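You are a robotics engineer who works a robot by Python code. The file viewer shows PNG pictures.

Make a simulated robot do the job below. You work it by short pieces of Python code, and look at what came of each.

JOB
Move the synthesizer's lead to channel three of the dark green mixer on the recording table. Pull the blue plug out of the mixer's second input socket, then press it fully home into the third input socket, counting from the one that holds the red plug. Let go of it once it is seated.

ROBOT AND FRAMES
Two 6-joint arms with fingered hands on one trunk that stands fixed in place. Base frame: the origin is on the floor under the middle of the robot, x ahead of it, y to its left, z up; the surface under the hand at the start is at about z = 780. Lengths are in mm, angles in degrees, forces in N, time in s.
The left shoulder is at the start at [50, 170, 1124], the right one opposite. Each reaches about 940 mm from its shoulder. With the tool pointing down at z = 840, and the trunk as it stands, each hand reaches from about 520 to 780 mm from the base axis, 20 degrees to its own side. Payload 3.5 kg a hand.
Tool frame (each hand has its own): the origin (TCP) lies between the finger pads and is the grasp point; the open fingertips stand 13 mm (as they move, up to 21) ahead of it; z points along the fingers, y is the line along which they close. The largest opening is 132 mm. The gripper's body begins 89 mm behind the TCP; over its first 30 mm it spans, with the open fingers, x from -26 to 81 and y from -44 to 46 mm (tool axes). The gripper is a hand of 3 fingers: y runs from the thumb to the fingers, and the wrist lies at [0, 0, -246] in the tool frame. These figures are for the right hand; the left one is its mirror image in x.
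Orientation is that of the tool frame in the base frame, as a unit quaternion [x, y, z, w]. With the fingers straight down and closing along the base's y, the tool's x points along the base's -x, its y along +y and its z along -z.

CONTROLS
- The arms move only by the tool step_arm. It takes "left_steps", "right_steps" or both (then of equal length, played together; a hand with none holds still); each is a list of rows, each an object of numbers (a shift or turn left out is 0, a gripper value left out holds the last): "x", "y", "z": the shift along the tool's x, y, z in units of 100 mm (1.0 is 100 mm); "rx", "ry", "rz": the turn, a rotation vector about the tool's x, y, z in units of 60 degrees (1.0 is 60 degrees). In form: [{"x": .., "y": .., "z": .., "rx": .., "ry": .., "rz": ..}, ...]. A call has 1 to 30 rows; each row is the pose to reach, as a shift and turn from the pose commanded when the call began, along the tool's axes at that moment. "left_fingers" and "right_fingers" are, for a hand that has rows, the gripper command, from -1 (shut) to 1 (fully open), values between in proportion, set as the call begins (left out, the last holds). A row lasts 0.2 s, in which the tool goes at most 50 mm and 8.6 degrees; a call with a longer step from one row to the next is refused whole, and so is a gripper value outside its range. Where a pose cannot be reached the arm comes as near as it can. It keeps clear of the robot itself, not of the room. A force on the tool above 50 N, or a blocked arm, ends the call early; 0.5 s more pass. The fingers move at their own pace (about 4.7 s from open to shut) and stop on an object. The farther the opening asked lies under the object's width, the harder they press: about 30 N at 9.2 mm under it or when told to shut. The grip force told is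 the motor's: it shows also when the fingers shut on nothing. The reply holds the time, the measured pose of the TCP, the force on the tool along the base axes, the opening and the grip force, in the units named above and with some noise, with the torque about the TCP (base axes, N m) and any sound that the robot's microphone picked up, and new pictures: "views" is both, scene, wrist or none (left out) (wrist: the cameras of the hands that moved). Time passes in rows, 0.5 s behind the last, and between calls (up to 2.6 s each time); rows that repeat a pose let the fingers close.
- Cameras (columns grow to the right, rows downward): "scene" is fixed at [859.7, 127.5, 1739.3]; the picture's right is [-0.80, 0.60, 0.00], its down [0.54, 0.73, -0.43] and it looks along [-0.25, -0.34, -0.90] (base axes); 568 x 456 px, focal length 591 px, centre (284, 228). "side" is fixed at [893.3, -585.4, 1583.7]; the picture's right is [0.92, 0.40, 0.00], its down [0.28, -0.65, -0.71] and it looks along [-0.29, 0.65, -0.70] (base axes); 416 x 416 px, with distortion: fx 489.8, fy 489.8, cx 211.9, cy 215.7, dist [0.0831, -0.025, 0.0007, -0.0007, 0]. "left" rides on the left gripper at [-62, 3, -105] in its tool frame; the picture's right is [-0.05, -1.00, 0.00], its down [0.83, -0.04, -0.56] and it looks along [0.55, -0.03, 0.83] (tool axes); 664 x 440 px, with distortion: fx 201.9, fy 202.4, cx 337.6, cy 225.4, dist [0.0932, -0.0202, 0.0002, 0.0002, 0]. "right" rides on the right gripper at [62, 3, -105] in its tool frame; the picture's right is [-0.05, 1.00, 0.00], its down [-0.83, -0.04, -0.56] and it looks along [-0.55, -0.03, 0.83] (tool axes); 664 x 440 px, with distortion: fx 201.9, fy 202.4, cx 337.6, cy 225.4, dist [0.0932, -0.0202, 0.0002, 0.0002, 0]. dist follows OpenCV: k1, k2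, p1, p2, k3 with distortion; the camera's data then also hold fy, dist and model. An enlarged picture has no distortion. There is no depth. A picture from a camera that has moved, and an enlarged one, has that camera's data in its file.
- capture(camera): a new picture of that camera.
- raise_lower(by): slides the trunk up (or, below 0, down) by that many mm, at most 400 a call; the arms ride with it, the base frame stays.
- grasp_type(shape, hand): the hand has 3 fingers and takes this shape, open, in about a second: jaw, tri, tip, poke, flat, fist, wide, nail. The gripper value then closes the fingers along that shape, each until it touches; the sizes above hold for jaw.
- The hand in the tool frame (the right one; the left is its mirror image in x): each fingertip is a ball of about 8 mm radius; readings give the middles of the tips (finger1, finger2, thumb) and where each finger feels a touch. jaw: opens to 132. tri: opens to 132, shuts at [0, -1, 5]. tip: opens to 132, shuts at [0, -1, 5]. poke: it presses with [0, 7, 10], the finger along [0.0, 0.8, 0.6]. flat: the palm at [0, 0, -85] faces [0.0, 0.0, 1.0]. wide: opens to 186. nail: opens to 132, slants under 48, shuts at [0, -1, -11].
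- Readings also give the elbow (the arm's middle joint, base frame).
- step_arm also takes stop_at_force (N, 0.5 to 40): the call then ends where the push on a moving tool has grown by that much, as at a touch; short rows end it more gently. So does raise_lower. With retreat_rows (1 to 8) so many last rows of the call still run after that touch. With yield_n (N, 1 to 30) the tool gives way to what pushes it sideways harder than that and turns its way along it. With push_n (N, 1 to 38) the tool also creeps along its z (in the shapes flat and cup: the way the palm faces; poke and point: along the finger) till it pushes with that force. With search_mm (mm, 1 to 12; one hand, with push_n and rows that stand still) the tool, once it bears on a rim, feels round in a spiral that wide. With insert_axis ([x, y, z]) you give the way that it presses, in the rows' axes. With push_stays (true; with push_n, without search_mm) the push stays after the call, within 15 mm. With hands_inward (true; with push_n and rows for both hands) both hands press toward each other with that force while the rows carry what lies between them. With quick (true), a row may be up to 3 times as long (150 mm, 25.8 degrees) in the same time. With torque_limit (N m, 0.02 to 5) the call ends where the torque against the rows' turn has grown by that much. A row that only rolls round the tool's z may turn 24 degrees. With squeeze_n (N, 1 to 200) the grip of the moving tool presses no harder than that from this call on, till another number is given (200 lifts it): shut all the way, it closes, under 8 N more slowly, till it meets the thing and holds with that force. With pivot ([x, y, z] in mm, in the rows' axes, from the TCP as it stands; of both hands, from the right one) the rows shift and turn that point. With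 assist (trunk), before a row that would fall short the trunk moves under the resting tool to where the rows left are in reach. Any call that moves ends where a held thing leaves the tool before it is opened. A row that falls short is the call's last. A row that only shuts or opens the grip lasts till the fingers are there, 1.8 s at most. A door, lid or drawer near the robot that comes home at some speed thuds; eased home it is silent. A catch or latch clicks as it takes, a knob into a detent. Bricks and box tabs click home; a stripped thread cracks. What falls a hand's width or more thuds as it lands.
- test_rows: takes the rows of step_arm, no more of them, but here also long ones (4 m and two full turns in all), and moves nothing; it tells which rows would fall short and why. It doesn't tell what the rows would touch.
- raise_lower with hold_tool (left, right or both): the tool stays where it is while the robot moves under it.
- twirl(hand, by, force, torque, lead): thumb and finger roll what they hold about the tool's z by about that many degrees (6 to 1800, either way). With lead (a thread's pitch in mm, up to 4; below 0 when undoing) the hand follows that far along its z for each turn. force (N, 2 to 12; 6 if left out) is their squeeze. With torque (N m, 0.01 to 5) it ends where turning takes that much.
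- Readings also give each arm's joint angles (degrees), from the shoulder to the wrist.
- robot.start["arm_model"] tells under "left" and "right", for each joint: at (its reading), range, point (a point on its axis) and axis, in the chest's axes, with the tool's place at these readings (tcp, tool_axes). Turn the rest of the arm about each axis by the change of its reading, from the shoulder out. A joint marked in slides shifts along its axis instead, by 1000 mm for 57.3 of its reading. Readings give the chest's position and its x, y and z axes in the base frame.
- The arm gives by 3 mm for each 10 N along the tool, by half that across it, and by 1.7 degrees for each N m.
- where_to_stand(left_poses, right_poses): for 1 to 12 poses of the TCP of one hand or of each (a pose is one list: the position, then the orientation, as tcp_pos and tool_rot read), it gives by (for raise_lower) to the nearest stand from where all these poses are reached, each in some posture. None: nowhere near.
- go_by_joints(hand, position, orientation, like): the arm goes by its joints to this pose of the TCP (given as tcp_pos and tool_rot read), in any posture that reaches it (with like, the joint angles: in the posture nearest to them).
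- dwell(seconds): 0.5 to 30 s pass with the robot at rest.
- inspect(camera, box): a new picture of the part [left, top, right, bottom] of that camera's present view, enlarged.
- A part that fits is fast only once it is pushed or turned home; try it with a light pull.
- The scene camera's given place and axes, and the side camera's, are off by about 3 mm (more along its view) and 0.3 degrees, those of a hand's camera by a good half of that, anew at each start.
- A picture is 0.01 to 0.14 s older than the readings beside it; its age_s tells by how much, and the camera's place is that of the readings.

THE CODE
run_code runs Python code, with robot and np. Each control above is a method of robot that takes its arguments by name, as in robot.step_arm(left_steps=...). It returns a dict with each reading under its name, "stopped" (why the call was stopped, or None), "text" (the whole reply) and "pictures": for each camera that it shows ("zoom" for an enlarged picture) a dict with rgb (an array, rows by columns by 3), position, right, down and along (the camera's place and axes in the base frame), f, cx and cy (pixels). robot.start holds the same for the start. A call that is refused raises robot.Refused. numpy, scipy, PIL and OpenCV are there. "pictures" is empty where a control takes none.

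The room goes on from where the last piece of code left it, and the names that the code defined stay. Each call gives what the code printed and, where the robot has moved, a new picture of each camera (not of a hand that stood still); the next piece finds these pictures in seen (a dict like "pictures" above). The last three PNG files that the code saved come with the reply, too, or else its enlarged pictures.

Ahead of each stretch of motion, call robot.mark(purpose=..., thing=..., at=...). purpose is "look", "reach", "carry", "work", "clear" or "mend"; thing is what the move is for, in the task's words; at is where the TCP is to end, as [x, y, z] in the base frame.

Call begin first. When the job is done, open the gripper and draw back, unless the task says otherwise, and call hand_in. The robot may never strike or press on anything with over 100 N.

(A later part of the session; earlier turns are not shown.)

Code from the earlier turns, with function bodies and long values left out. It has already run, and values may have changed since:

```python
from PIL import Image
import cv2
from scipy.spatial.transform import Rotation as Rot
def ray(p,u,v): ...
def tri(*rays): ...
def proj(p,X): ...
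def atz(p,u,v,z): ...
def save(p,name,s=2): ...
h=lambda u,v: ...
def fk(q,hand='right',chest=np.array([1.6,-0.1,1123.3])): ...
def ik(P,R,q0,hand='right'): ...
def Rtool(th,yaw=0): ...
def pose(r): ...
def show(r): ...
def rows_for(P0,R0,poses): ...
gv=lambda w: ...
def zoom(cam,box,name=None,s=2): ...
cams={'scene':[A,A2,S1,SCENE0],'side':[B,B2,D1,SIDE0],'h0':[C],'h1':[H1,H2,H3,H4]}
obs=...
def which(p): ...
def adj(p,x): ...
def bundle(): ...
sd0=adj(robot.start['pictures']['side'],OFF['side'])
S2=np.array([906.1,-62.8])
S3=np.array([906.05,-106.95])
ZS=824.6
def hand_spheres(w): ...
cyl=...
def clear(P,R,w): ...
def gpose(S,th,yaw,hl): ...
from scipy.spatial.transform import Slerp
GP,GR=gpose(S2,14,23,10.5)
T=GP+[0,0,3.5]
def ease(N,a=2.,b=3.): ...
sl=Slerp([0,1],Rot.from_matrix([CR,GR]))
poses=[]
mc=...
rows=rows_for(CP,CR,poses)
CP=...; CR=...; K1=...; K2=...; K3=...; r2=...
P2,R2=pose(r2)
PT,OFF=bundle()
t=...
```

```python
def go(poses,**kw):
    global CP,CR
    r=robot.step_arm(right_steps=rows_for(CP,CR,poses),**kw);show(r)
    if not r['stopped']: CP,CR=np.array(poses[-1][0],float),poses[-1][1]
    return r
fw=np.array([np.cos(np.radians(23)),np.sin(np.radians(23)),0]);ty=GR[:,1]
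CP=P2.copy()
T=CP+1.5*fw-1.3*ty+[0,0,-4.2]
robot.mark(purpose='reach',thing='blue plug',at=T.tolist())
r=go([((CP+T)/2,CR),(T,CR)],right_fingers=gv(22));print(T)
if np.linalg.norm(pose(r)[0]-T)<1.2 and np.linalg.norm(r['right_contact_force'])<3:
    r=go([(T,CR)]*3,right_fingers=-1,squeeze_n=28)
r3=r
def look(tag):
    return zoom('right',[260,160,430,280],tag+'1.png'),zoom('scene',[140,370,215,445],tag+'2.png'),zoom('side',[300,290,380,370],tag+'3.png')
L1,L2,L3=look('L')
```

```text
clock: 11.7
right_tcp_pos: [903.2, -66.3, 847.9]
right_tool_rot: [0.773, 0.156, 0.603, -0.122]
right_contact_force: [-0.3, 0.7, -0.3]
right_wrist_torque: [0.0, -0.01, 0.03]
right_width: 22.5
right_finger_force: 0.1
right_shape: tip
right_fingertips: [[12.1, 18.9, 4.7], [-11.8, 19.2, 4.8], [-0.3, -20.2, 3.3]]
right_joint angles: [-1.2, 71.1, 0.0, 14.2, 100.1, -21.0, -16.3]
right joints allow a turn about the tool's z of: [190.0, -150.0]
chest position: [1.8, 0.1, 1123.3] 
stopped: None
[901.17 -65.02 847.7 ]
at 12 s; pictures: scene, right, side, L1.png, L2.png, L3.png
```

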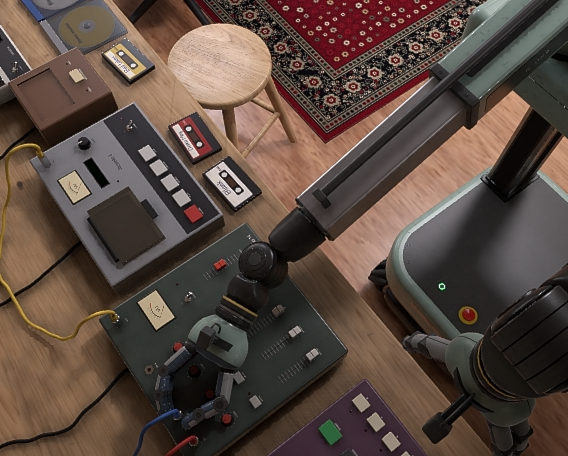

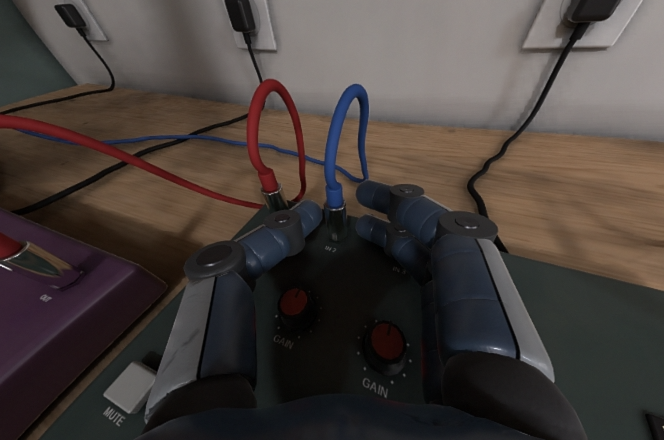

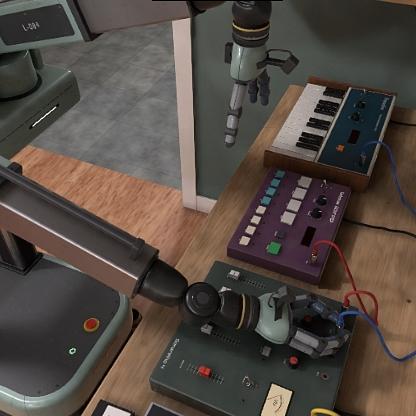

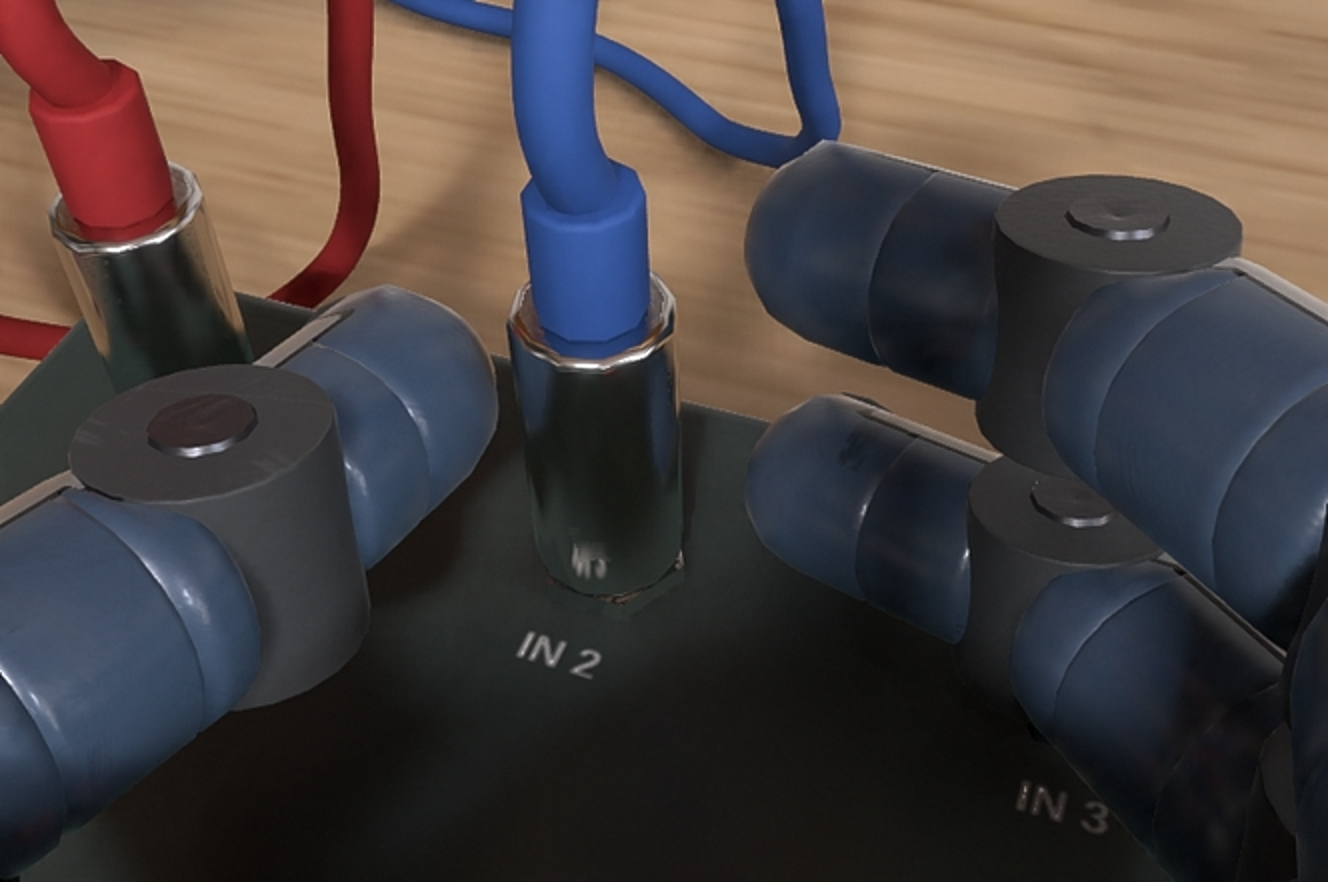

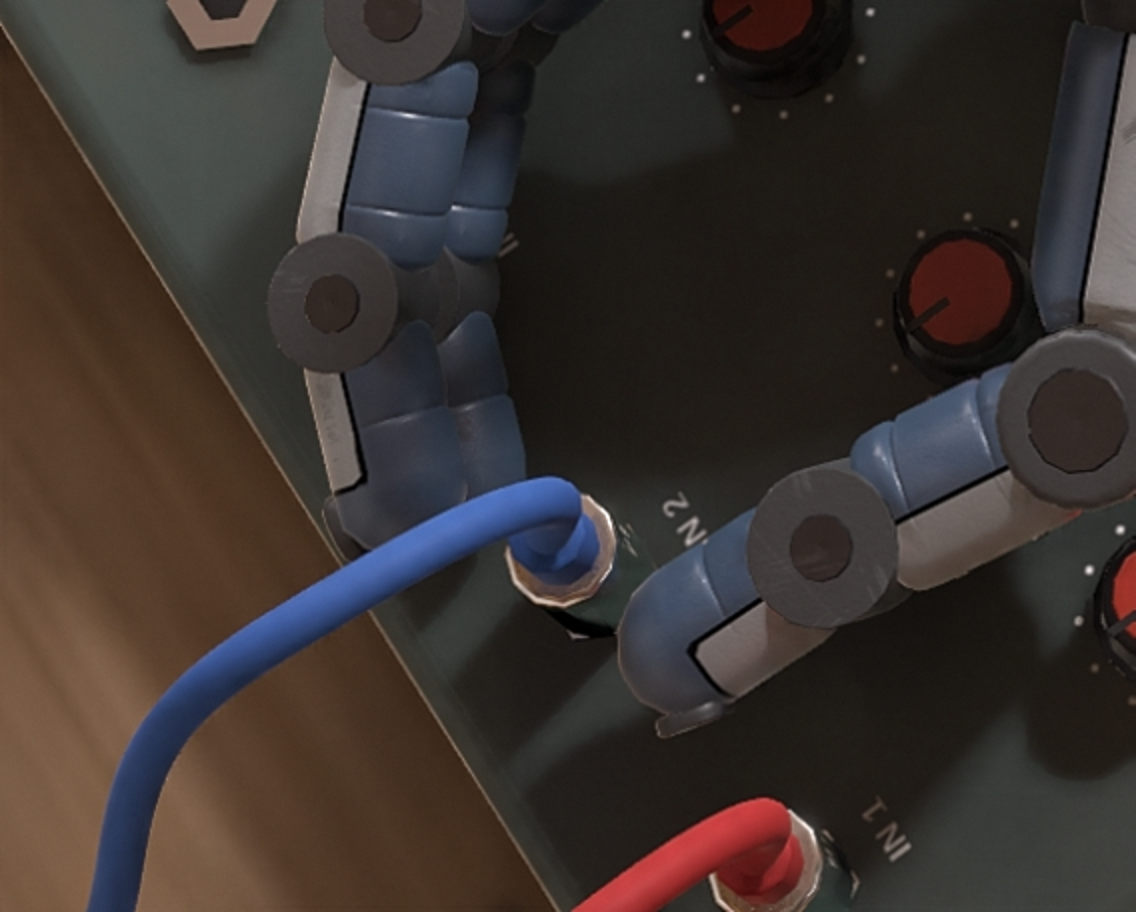

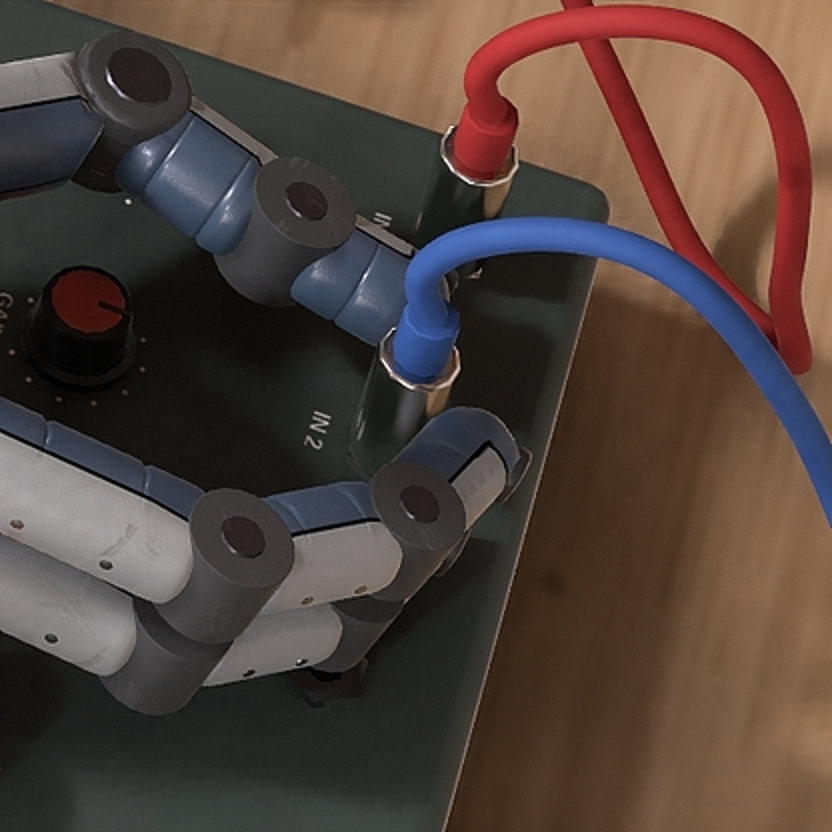

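```python
T=CP+[-0.2,1.6,0]
robot.mark(purpose='reach',thing='blue plug',at=[903,-64.7,847.9])
r=go([(T,CR)])
d=np.r_[906.2,-62.8,0]-pose(r)[0];print(d@fw,d@ty)
if abs(d@ty+0.4)<1.0 and abs(d@fw-4.3)<1.5:
    r=go([(T,CR)]*2,right_fingers=-1,squeeze_n=28)
r3=r
L1,L2,L3=look('L')
```

```text
clock: 12.3
right_tcp_pos: [902.4, -64.0, 848.0]
right_tool_rot: [0.773, 0.156, 0.603, -0.122]
right_contact_force: [0.1, 0.5, -0.4]
right_wrist_torque: [0.03, -0.02, 0.0]
right_width: 22.2
right_finger_force: 0.0
right_shape: tip
right_fingertips: [[12.1, 18.9, 4.7], [-11.8, 19.2, 4.8], [-0.3, -20.2, 3.3]]
right_joint angles: [-1.3, 71.1, 0.0, 14.2, 100.2, -20.9, -16.3]
right joints allow a turn about the tool's z of: [190.0, -150.0]
chest position: [1.8, 0.1, 1123.3] 
stopped: None
3.966795797306466 0.3801724641163361
clock: 13.6
right_tcp_pos: [903.7, -62.8, 847.5]
right_tool_rot: [0.773, 0.157, 0.603, -0.122]
right_contact_force: [2.6, 0.6, 0.4]
right_mean force: [0.69, 0.3, 0.11]
right_wrist_torque: [-0.09, 0.02, -0.09]
right_width: 7.3
right_finger_force: 28.0
right_shape: tip
right_fingertips: [[12.6, 10.6, 5.2], [-12.2, 11.8, 4.9], [0.1, -11.7, 4.1]]
right_touch: [[10.1, 5.4, 3.4], [-11.4, 7.3, 6.8], [0.1, -6.2, 3.0]]
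right_joint angles: [-1.3, 71.2, 0.0, 14.2, 99.6, -21.3, -15.9]
right joints allow a turn about the tool's z of: [190.0, -150.0]
chest position: [2.0, 0.2, 1123.3] 
stopped: None
at 14 s; pictures: scene, right, side, L1.png, L2.png, L3.png
```

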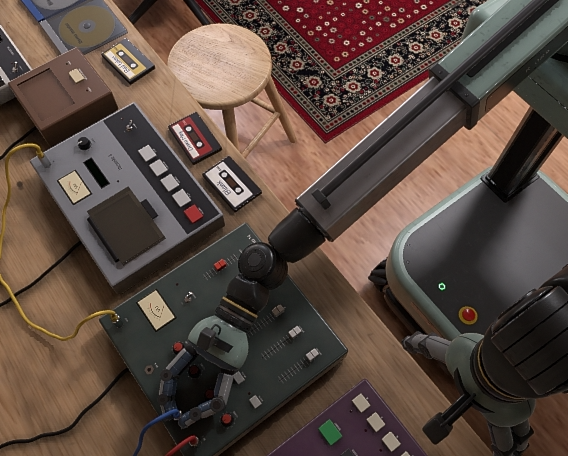

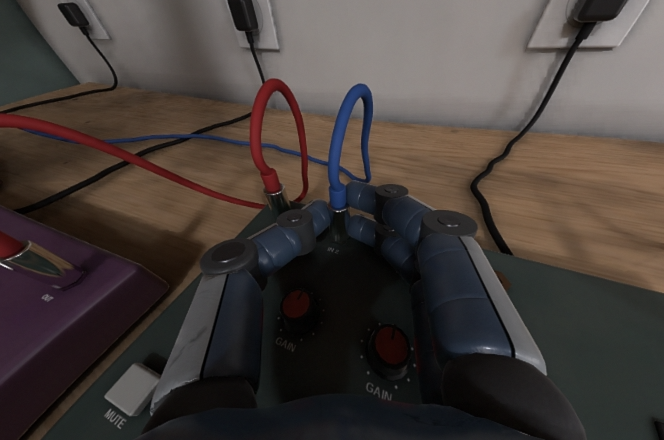

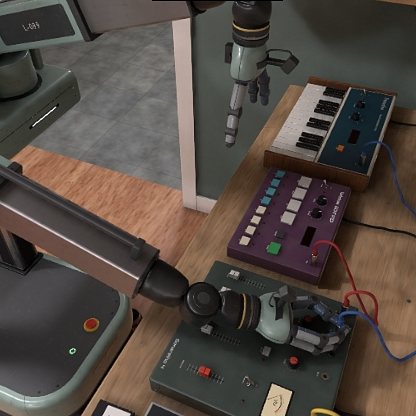

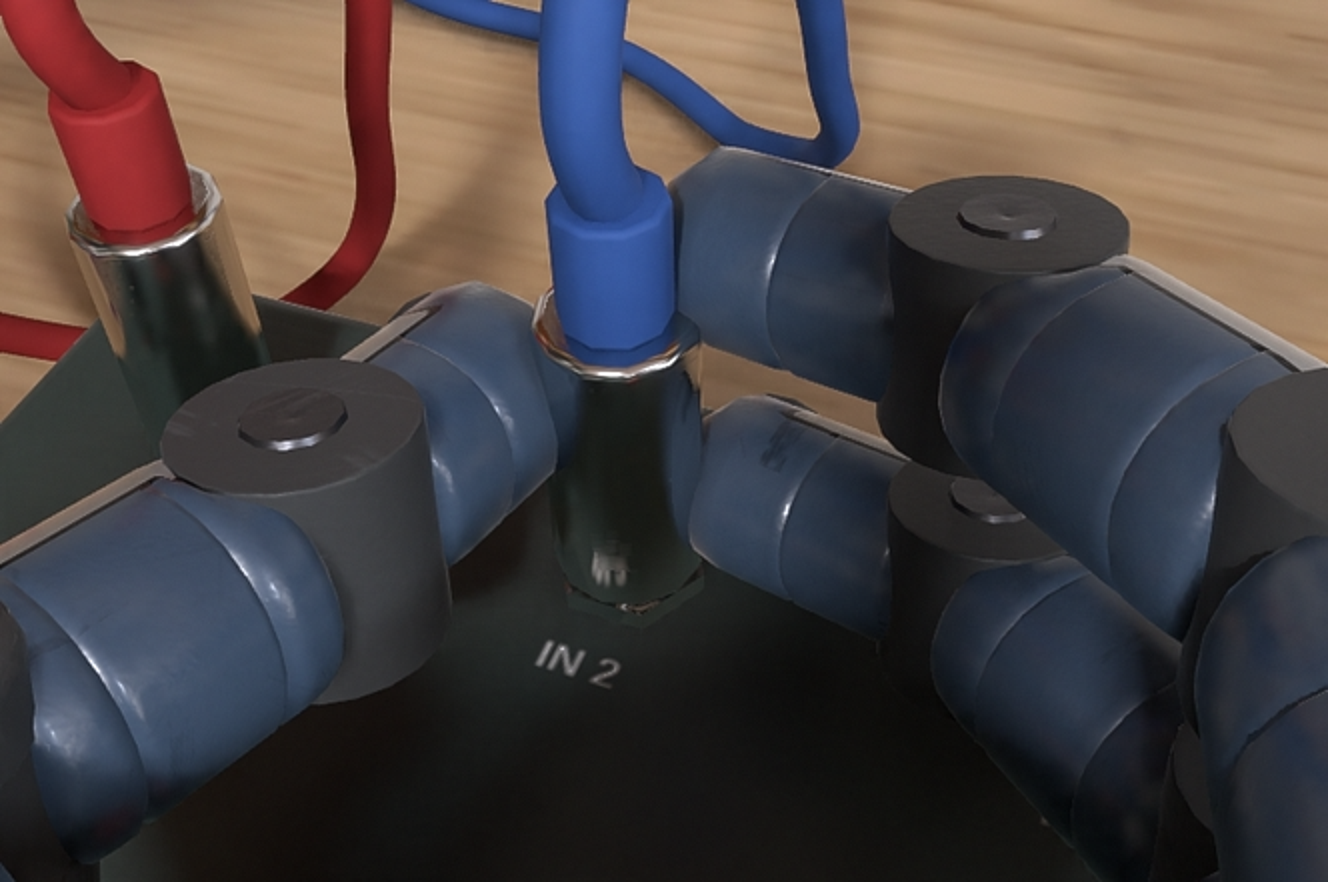

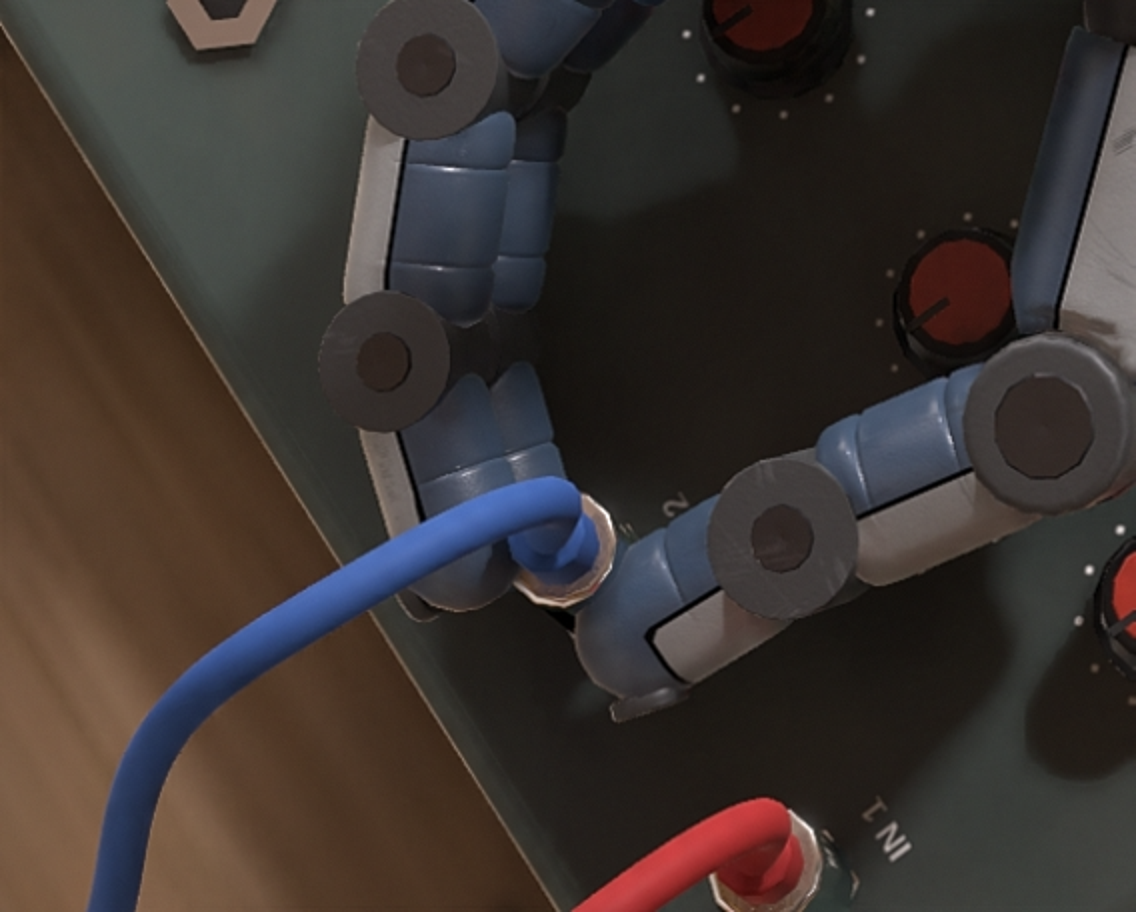

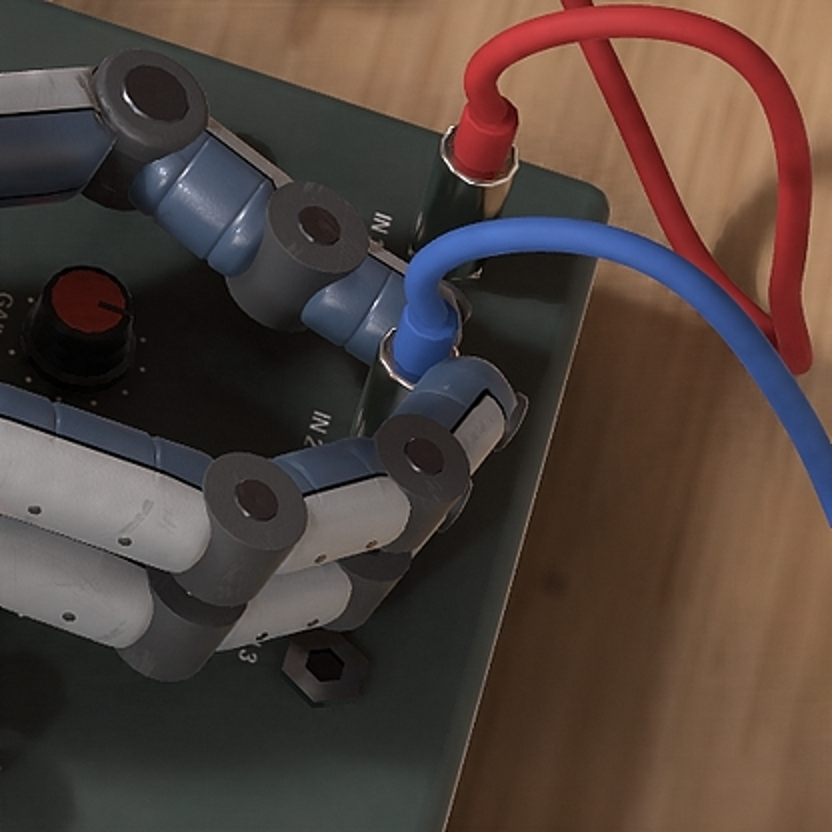

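```python
GC=CP.copy();P3,R3=pose(r3)
robot.mark(purpose='work',thing='blue plug',at=(P3+[0,0,20]).tolist())
r=go([(GC+[0,0,z],CR) for z in (1,2.5,4,6,8,11,14,17,19,20)],stop_at_force=32);r4=r
M1,M2,M3=look('M')
```

```text
clock: 14.9
right_tcp_pos: [902.4, -63.5, 855.0]
right_tool_rot: [0.773, 0.157, 0.603, -0.123]
right_contact_force: [0.0, 0.2, 0.3]
right_wrist_torque: [0.03, -0.01, 0.0]
right_width: 0.0
right_finger_force: 0.0
right_shape: tip
right_fingertips: [[11.7, 4.7, 5.0], [-11.9, 5.0, 4.5], [-0.2, -4.1, 2.9]]
right_joint angles: [-1.2, 71.8, 0.0, 14.0, 98.0, -21.3, -14.0]
right joints allow a turn about the tool's z of: [180.0, -160.0]
chest position: [1.7, 0.1, 1123.3]
heard: pop
stopped in row 5 (right hand): the held thing left the tool; the commanded pose is now the measured one 
stopped: stopped in row 5 (right hand): the held thing left the tool; the commanded pose is now the measured one
at 16 s; pictures: scene, right, side, M1.png, M2.png, M3.png
```

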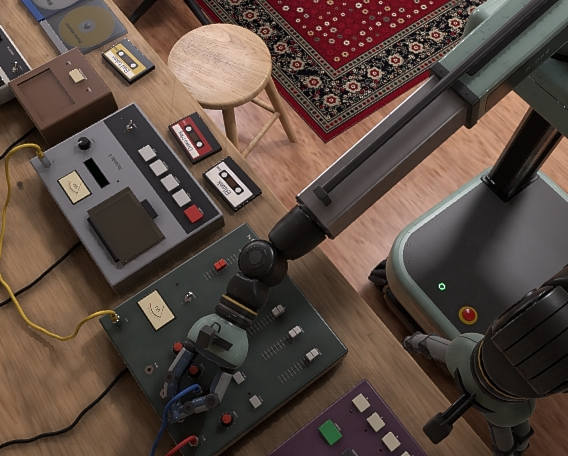

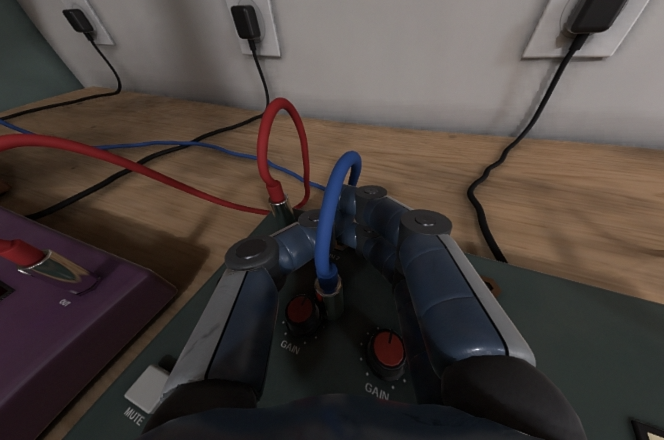

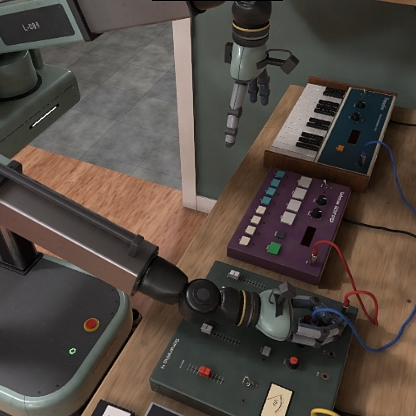

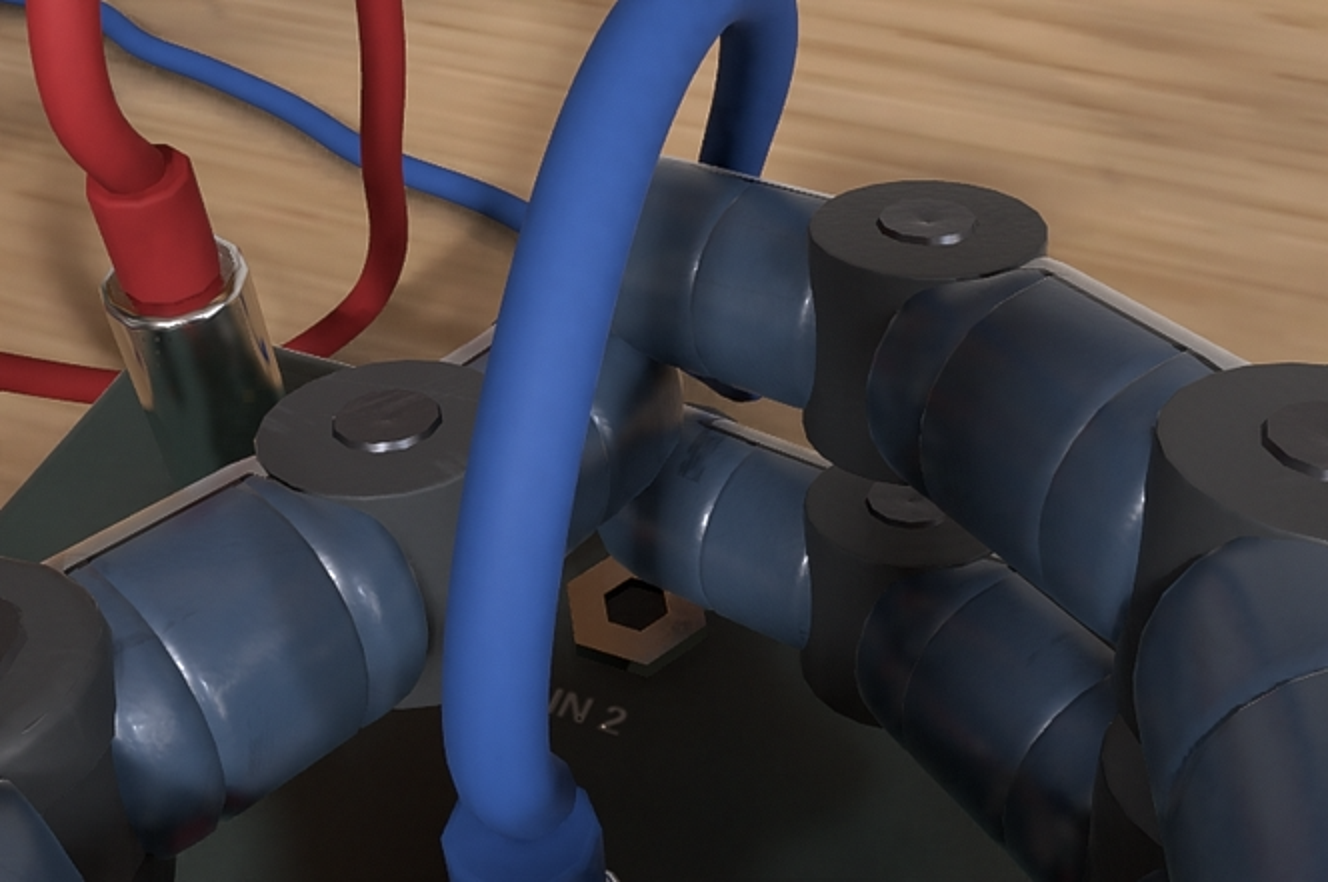

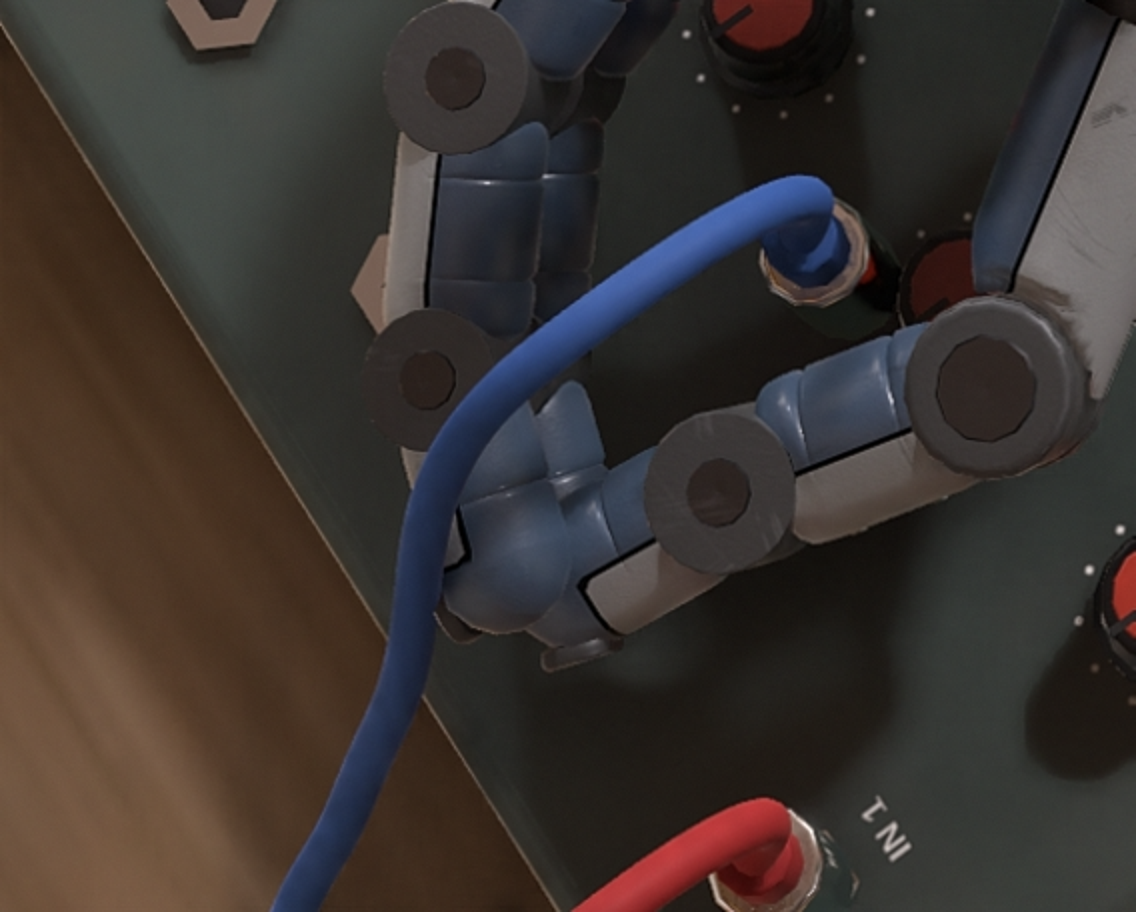

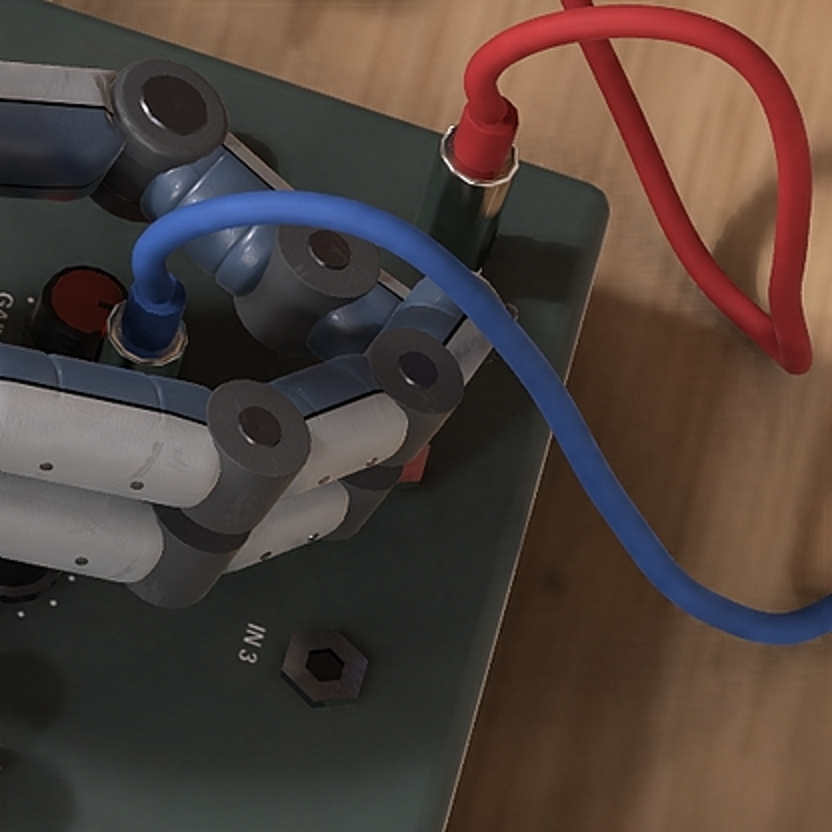

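```python
CP,CR=pose(r4)
N1=zoom('right',[255,235,415,380],'N1.png')
N2=zoom('scene',[178,375,226,413],'N2.png')
N3=zoom('side',[295,300,335,340],'N3.png')
print(tri(ray(adj(M2,OFF['scene']),*h(814,251)),ray(adj(M3,OFF['side']),*h(147,332))))
print(tri(ray(adj(L2,OFF['scene']),*h(561,551)),ray(adj(L3,OFF['side']),*h(420,358))))
```

```text
(array([863.46, -74.42, 851.75]), [0.02, 0.02])
(array([906.34, -62.77, 853.84]), [0.01, 0.01])
at 17 s; pictures: N1.png, N2.png, N3.png
```

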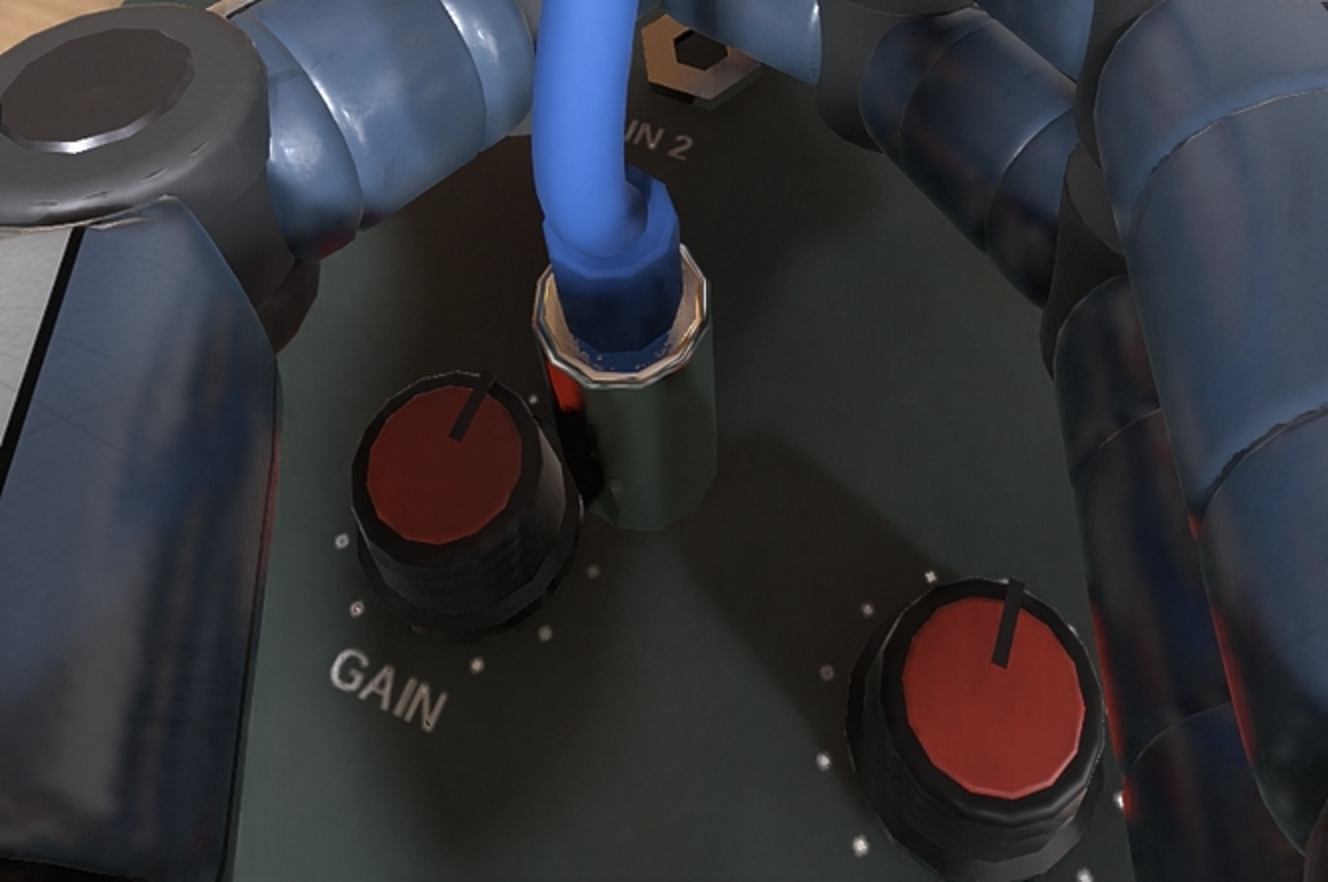

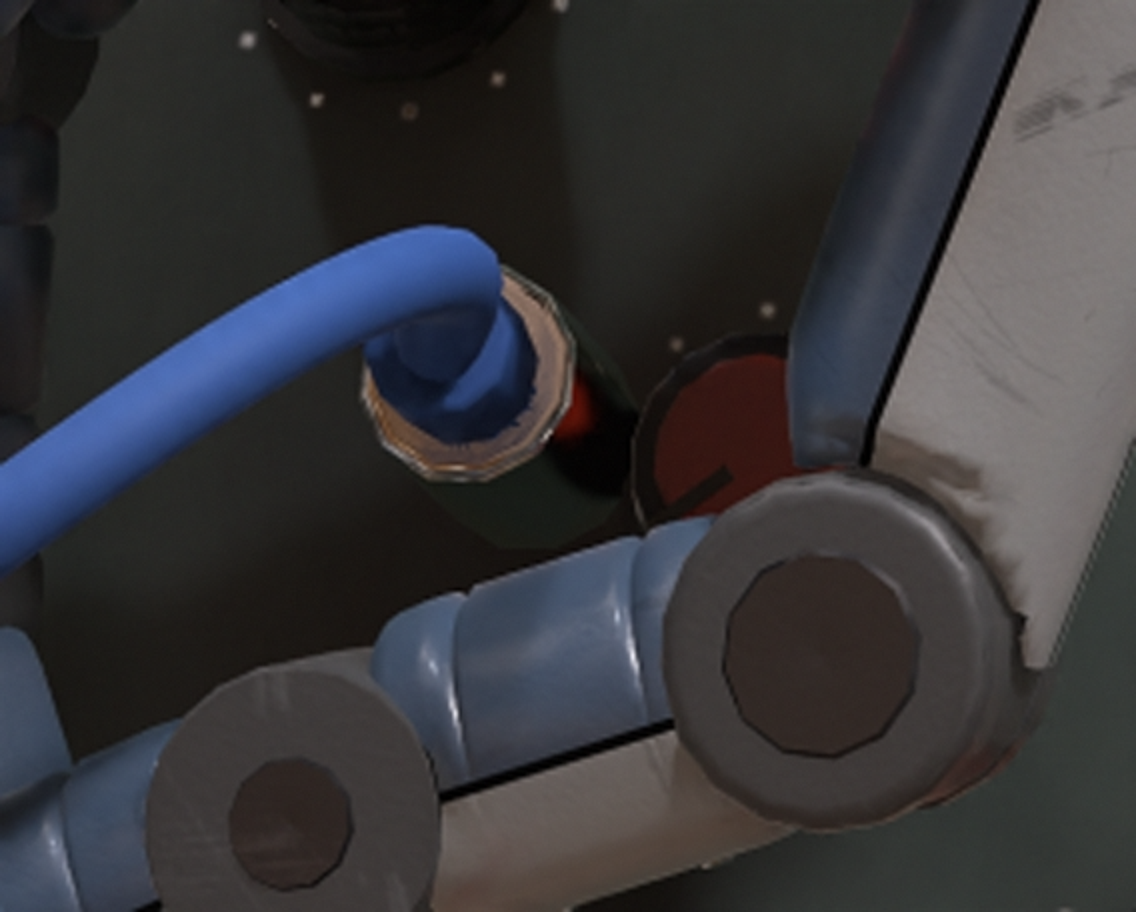

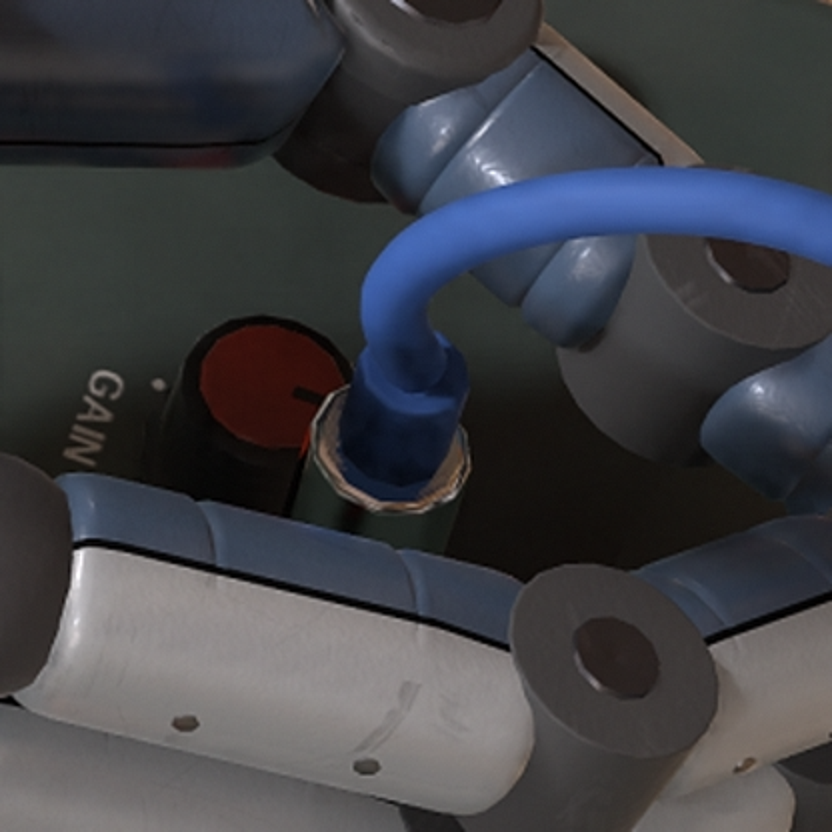

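```python
def ortho(p,cam,c,half=11,n=440):
    q=adj(p,OFF[cam]);g=np.linspace(half,-half,n)
    src=np.float32([proj(q,[c[0]+a,c[1]+b,c[2]])-.5 for a,b in [(half,half),(half,-half),(-half,-half),(-half,half)]])
    Hm=cv2.getPerspectiveTransform(src,np.float32([[0,0],[n,0],[n,n],[0,n]]))
    im=cv2.warpPerspective(p['rgb'],Hm,(n,n),flags=cv2.INTER_CUBIC)
    return (255*(im/255.)**0.7).astype(np.uint8)
a_=[906.34,-62.77,853.84];b_=[863.46,-74.42,851.75]
im=np.vstack([np.hstack([ortho(K2,'scene',a_),ortho(K3,'side',a_),ortho(K1,'right',a_),ortho(K2,'scene',PT['knob2'])]),
np.hstack([ortho(M2,'scene',b_),ortho(N3,'side',b_),ortho(N1,'right',b_),ortho(N1,'right',PT['knob2'])])])
Image.fromarray(im).save('cmp.png')
q=adj(N1,OFF['right'])
for z in (823.7,851.75,863.8): print(z,2*proj(q,[863.46,-74.42,z]))
print(r3['text'])
```

```text
823.7 [653.97 451.11]
851.75 [628.71 311.37]
863.8 [614.18 231.  ]
clock: 13.6
left_tcp_pos: [639.2, 153.2, 1073.5]
left_tool_rot: [-0.001, 1.0, -0.001, 0.0]
left_contact_force: [0.1, -0.4, -0.5]
left_mean force: [-0.19, -0.03, -0.15]
left_wrist_torque: [-0.01, 0.01, -0.01]
left_width: 131.9
left_finger_force: 0.1
left_shape: jaw
left_fingertips: [[-12.3, 74.1, 4.7], [11.6, 74.4, 5.4], [0.0, -74.9, 3.5]]
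left_joint angles: [-1.7, 108.5, 0.0, 11.5, 0.0, -108.5, 91.7]
left_elbow: [541.4, 159.9, 1291.3]
right_tcp_pos: [903.7, -62.8, 847.5]
right_tool_rot: [0.773, 0.157, 0.603, -0.122]
right_contact_force: [2.6, 0.6, 0.4]
right_mean force: [0.69, 0.3, 0.11]
right_wrist_torque: [-0.09, 0.02, -0.09]
right_width: 7.3
right_finger_force: 28.0
right_shape: tip
right_fingertips: [[12.6, 10.6, 5.2], [-12.2, 11.8, 4.9], [0.1, -11.7, 4.1]]
right_touch: [[10.1, 5.4, 3.4], [-11.4, 7.3, 6.8], [0.1, -6.2, 3.0]]
right_joint angles: [-1.3, 71.2, 0.0, 14.2, 99.6, -21.3, -15.9]
right_elbow: [588.2, -157.9, 942.8]
right joints allow a turn about the tool's z of: [190.0, -150.0]
trunk travel left (down, up): [-609.0, 101.0]
chest position: [2.0, 0.2, 1123.3]
chest axes: [[1.0, 0.0001, -0.0006], [-0.0001, 1.0, -0.0001], [0.0006, 0.0001, 1.0]]
at 17 s; pictures: cmp.png
```

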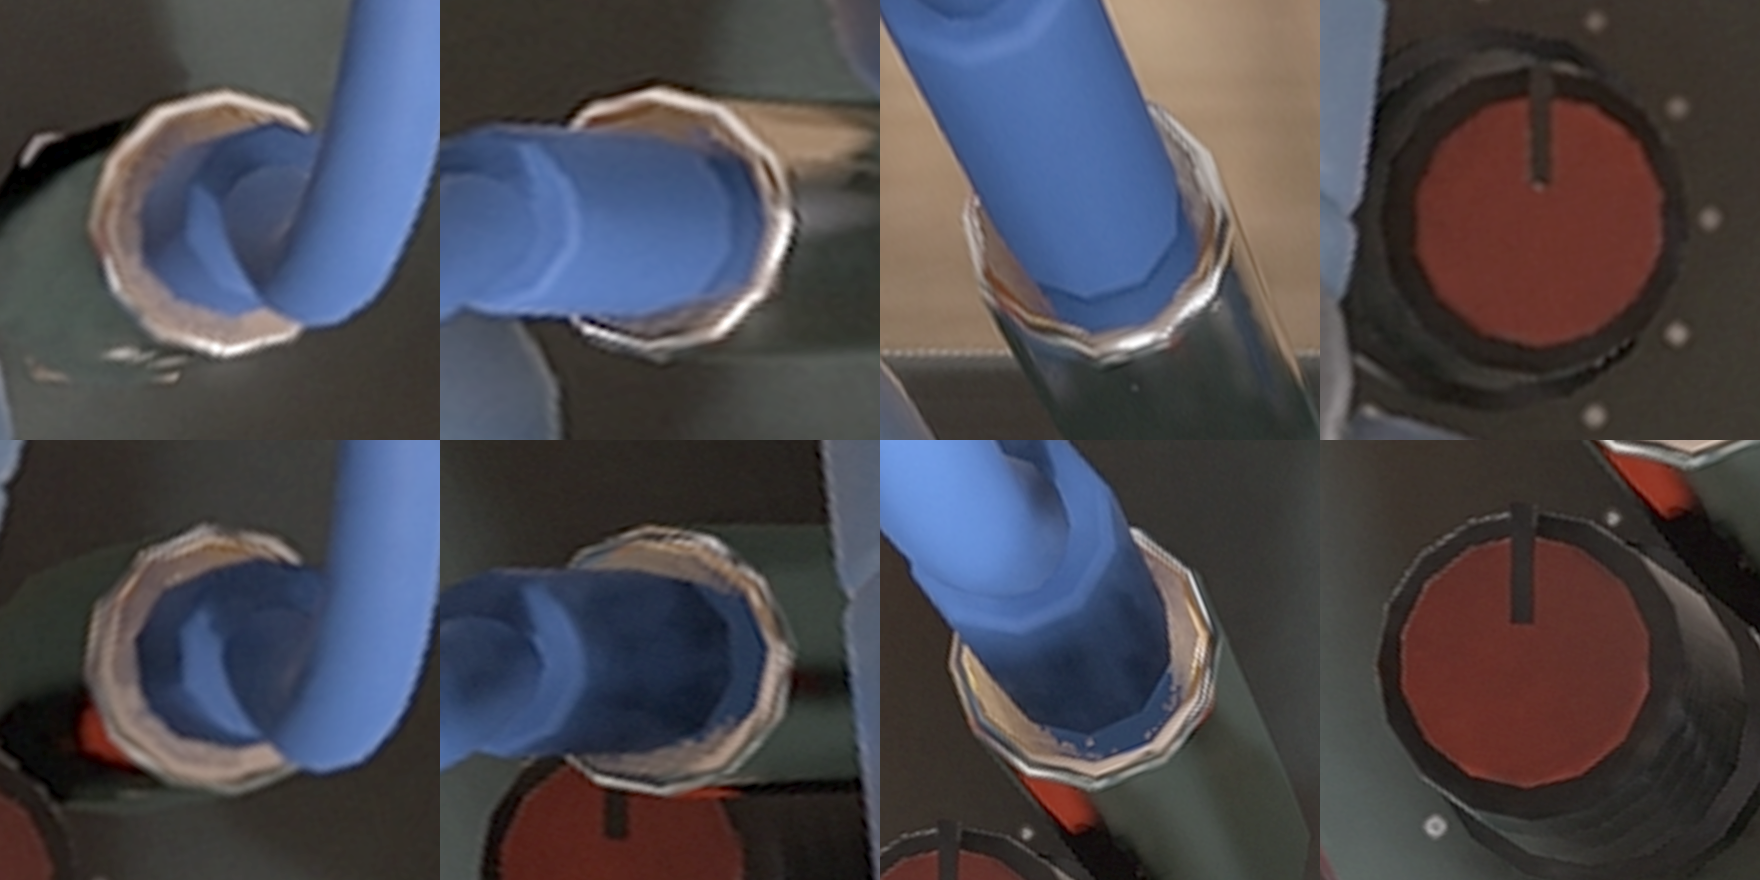

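```python
ZS=823.7
cyl=[((852.0,y),9.6,838.2,'knob%d'%(i+1)) for i,y in enumerate((-18.6,-62.8,-107.2,-151))]+[c for c in cyl if c[3]!='knob']
def hand_spheres(w):
    k=(w-28.4)/2;out=[]
    def chain(pts,rs,tag):
        for i in range(len(pts)-1):
            for t in np.linspace(0,1,7):
                out.append((np.array(pts[i])*(1-t)+np.array(pts[i+1])*t,rs[i]*(1-t)+rs[i+1]*t,tag))
    for x in (12,-12): chain([(x,22.5+k,5.3),(x,38.7+.95*k,-10.5),(x,48.4+.75*k,-43),(x,33,-88)],[8,9,10,11],'f%d'%x)
    chain([(0,-23.2-k,3.8),(0,-31.8-1.0*k,-15),(0,-49.6-.8*k,-44),(0,-33,-88)],[8.5,10,12,12],'th')
    for z in np.linspace(-100,-135,5):
        for y in np.linspace(-30,30,7): out.append((np.array([-13,y,z]),15,'palm'))
    for z in np.linspace(-110,-145,5):
        for y in (-10,0,10): out.append((np.array([-38,y,z]),2,'box'))
    for z in np.linspace(-165,-246,6): out.append((np.array([0,0,z]),40,'wrist'))
    return out
SB=np.array([863.45,-74.3])
def gpose(S,th,yaw,hl,zc=4.5):
    R=Rtool(th,yaw);c=np.r_[S,ZS+hl+12*np.cos(np.radians(th))];return c-zc*R[:,2],R
for th in (42,45,48):
    for yaw in (-20,-15,-10,-5,0,5):
        P,R=gpose(S3,th,yaw,12);e=ik(P,R,[-5,80,0,14,-20,-35,110])[0][3]
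        o=[]
        for hl in (11,13,15,17):
            P,R=gpose(SB,th,yaw,hl);o.append(min(clear(P,R,w)[0][1]+(clear(P,R,w)[0][0],w) for w in (6,13,20)))
        print(th,yaw,round(e,2),o)
```

```text
42 -20 16.06 [(-1.9, 'f-12', 'knob3', 20), (-1.6, 'f-12', 'knob3', 20), (-0.9, 'f-12', 'knob3', 20), (0.1, 'f-12', 'knob3', 20)]
42 -15 15.64 [(-4.4, 'f-12', 'knob3', 20), (-3.6, 'f-12', 'knob3', 20), (-2.7, 'f-12', 'knob3', 20), (-1.3, 'f-12', 'knob3', 20)]
42 -10 15.3 [(-6.6, 'f-12', 'knob3', 20), (-5.4, 'f-12', 'knob3', 20), (-4.0, 'f-12', 'knob3', 20), (-2.5, 'f-12', 'knob3', 20)]
42 -5 15.07 [(-7.5, 'f-12', 'knob3', 20), (-6.6, 'f-12', 'knob3', 20), (-4.8, 'f-12', 'knob3', 20), (-3.3, 'f-12', 'knob3', 20)]
42 0 14.93 [(-8.3, 'f-12', 'knob3', 20), (-6.8, 'f-12', 'knob3', 20), (-5.2, 'f-12', 'knob3', 20), (-3.7, 'f-12', 'knob3', 20)]
42 5 14.9 [(-8.3, 'f-12', 'knob3', 20), (-6.8, 'f-12', 'knob3', 20), (-5.4, 'f-12', 'knob3', 20), (-3.8, 'f-12', 'knob3', 20)]
45 -20 16.42 [(-1.6, 'f-12', 'knob3', 20), (-1.3, 'f-12', 'knob3', 20), (-0.6, 'f-12', 'knob3', 20), (0.3, 'f-12', 'knob3', 20)]
45 -15 16.02 [(-4.1, 'f-12', 'knob3', 20), (-3.4, 'f-12', 'knob3', 20), (-2.4, 'f-12', 'knob3', 20), (-1.2, 'f-12', 'knob3', 20)]
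45 -10 15.71 [(-6.3, 'f-12', 'knob3', 20), (-5.2, 'f-12', 'knob3', 20), (-3.8, 'f-12', 'knob3', 20), (-2.4, 'f-12', 'knob3', 20)]
45 -5 15.49 [(-7.5, 'f-12', 'knob3', 20), (-6.5, 'f-12', 'knob3', 20), (-4.6, 'f-12', 'knob3', 20), (-3.2, 'f-12', 'knob3', 20)]
45 0 15.36 [(-8.3, 'f-12', 'knob3', 20), (-6.7, 'f-12', 'knob3', 20), (-5.2, 'f-12', 'knob3', 20), (-3.7, 'f-12', 'knob3', 20)]
45 5 15.33 [(-8.3, 'f-12', 'knob3', 20), (-6.7, 'f-12', 'knob3', 20), (-5.4, 'f-12', 'knob3', 20), (-3.9, 'f-12', 'knob3', 20)]
48 -20 16.82 [(-1.4, 'f-12', 'knob3', 20), (-1.1, 'f-12', 'knob3', 20), (-0.3, 'f-12', 'knob3', 20), (0.6, 'f-12', 'knob3', 20)]
48 -15 16.45 [(-3.9, 'f-12', 'knob3', 20), (-3.2, 'f-12', 'knob3', 20), (-2.2, 'f-12', 'knob3', 20), (-1.0, 'f-12', 'knob3', 20)]
48 -10 16.16 [(-6.0, 'f-12', 'knob3', 20), (-5.0, 'f-12', 'knob3', 20), (-3.6, 'f-12', 'knob3', 20), (-2.2, 'f-12', 'knob3', 20)]
48 -5 15.95 [(-7.4, 'f-12', 'knob3', 20), (-6.3, 'f-12', 'knob3', 20), (-4.4, 'f-12', 'knob3', 20), (-3.1, 'f-12', 'knob3', 20)]
48 0 15.83 [(-8.3, 'f-12', 'knob3', 20), (-6.5, 'f-12', 'knob3', 20), (-5.2, 'f-12', 'knob3', 20), (-3.7, 'f-12', 'knob3', 20)]
48 5 15.8 [(-8.3, 'f-12', 'knob3', 20), (-6.5, 'f-12', 'knob3', 20), (-5.5, 'f-12', 'knob3', 20), (-3.9, 'f-12', 'knob3', 20)]
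at 17 s; pictures: none, as the robot has not moved
```

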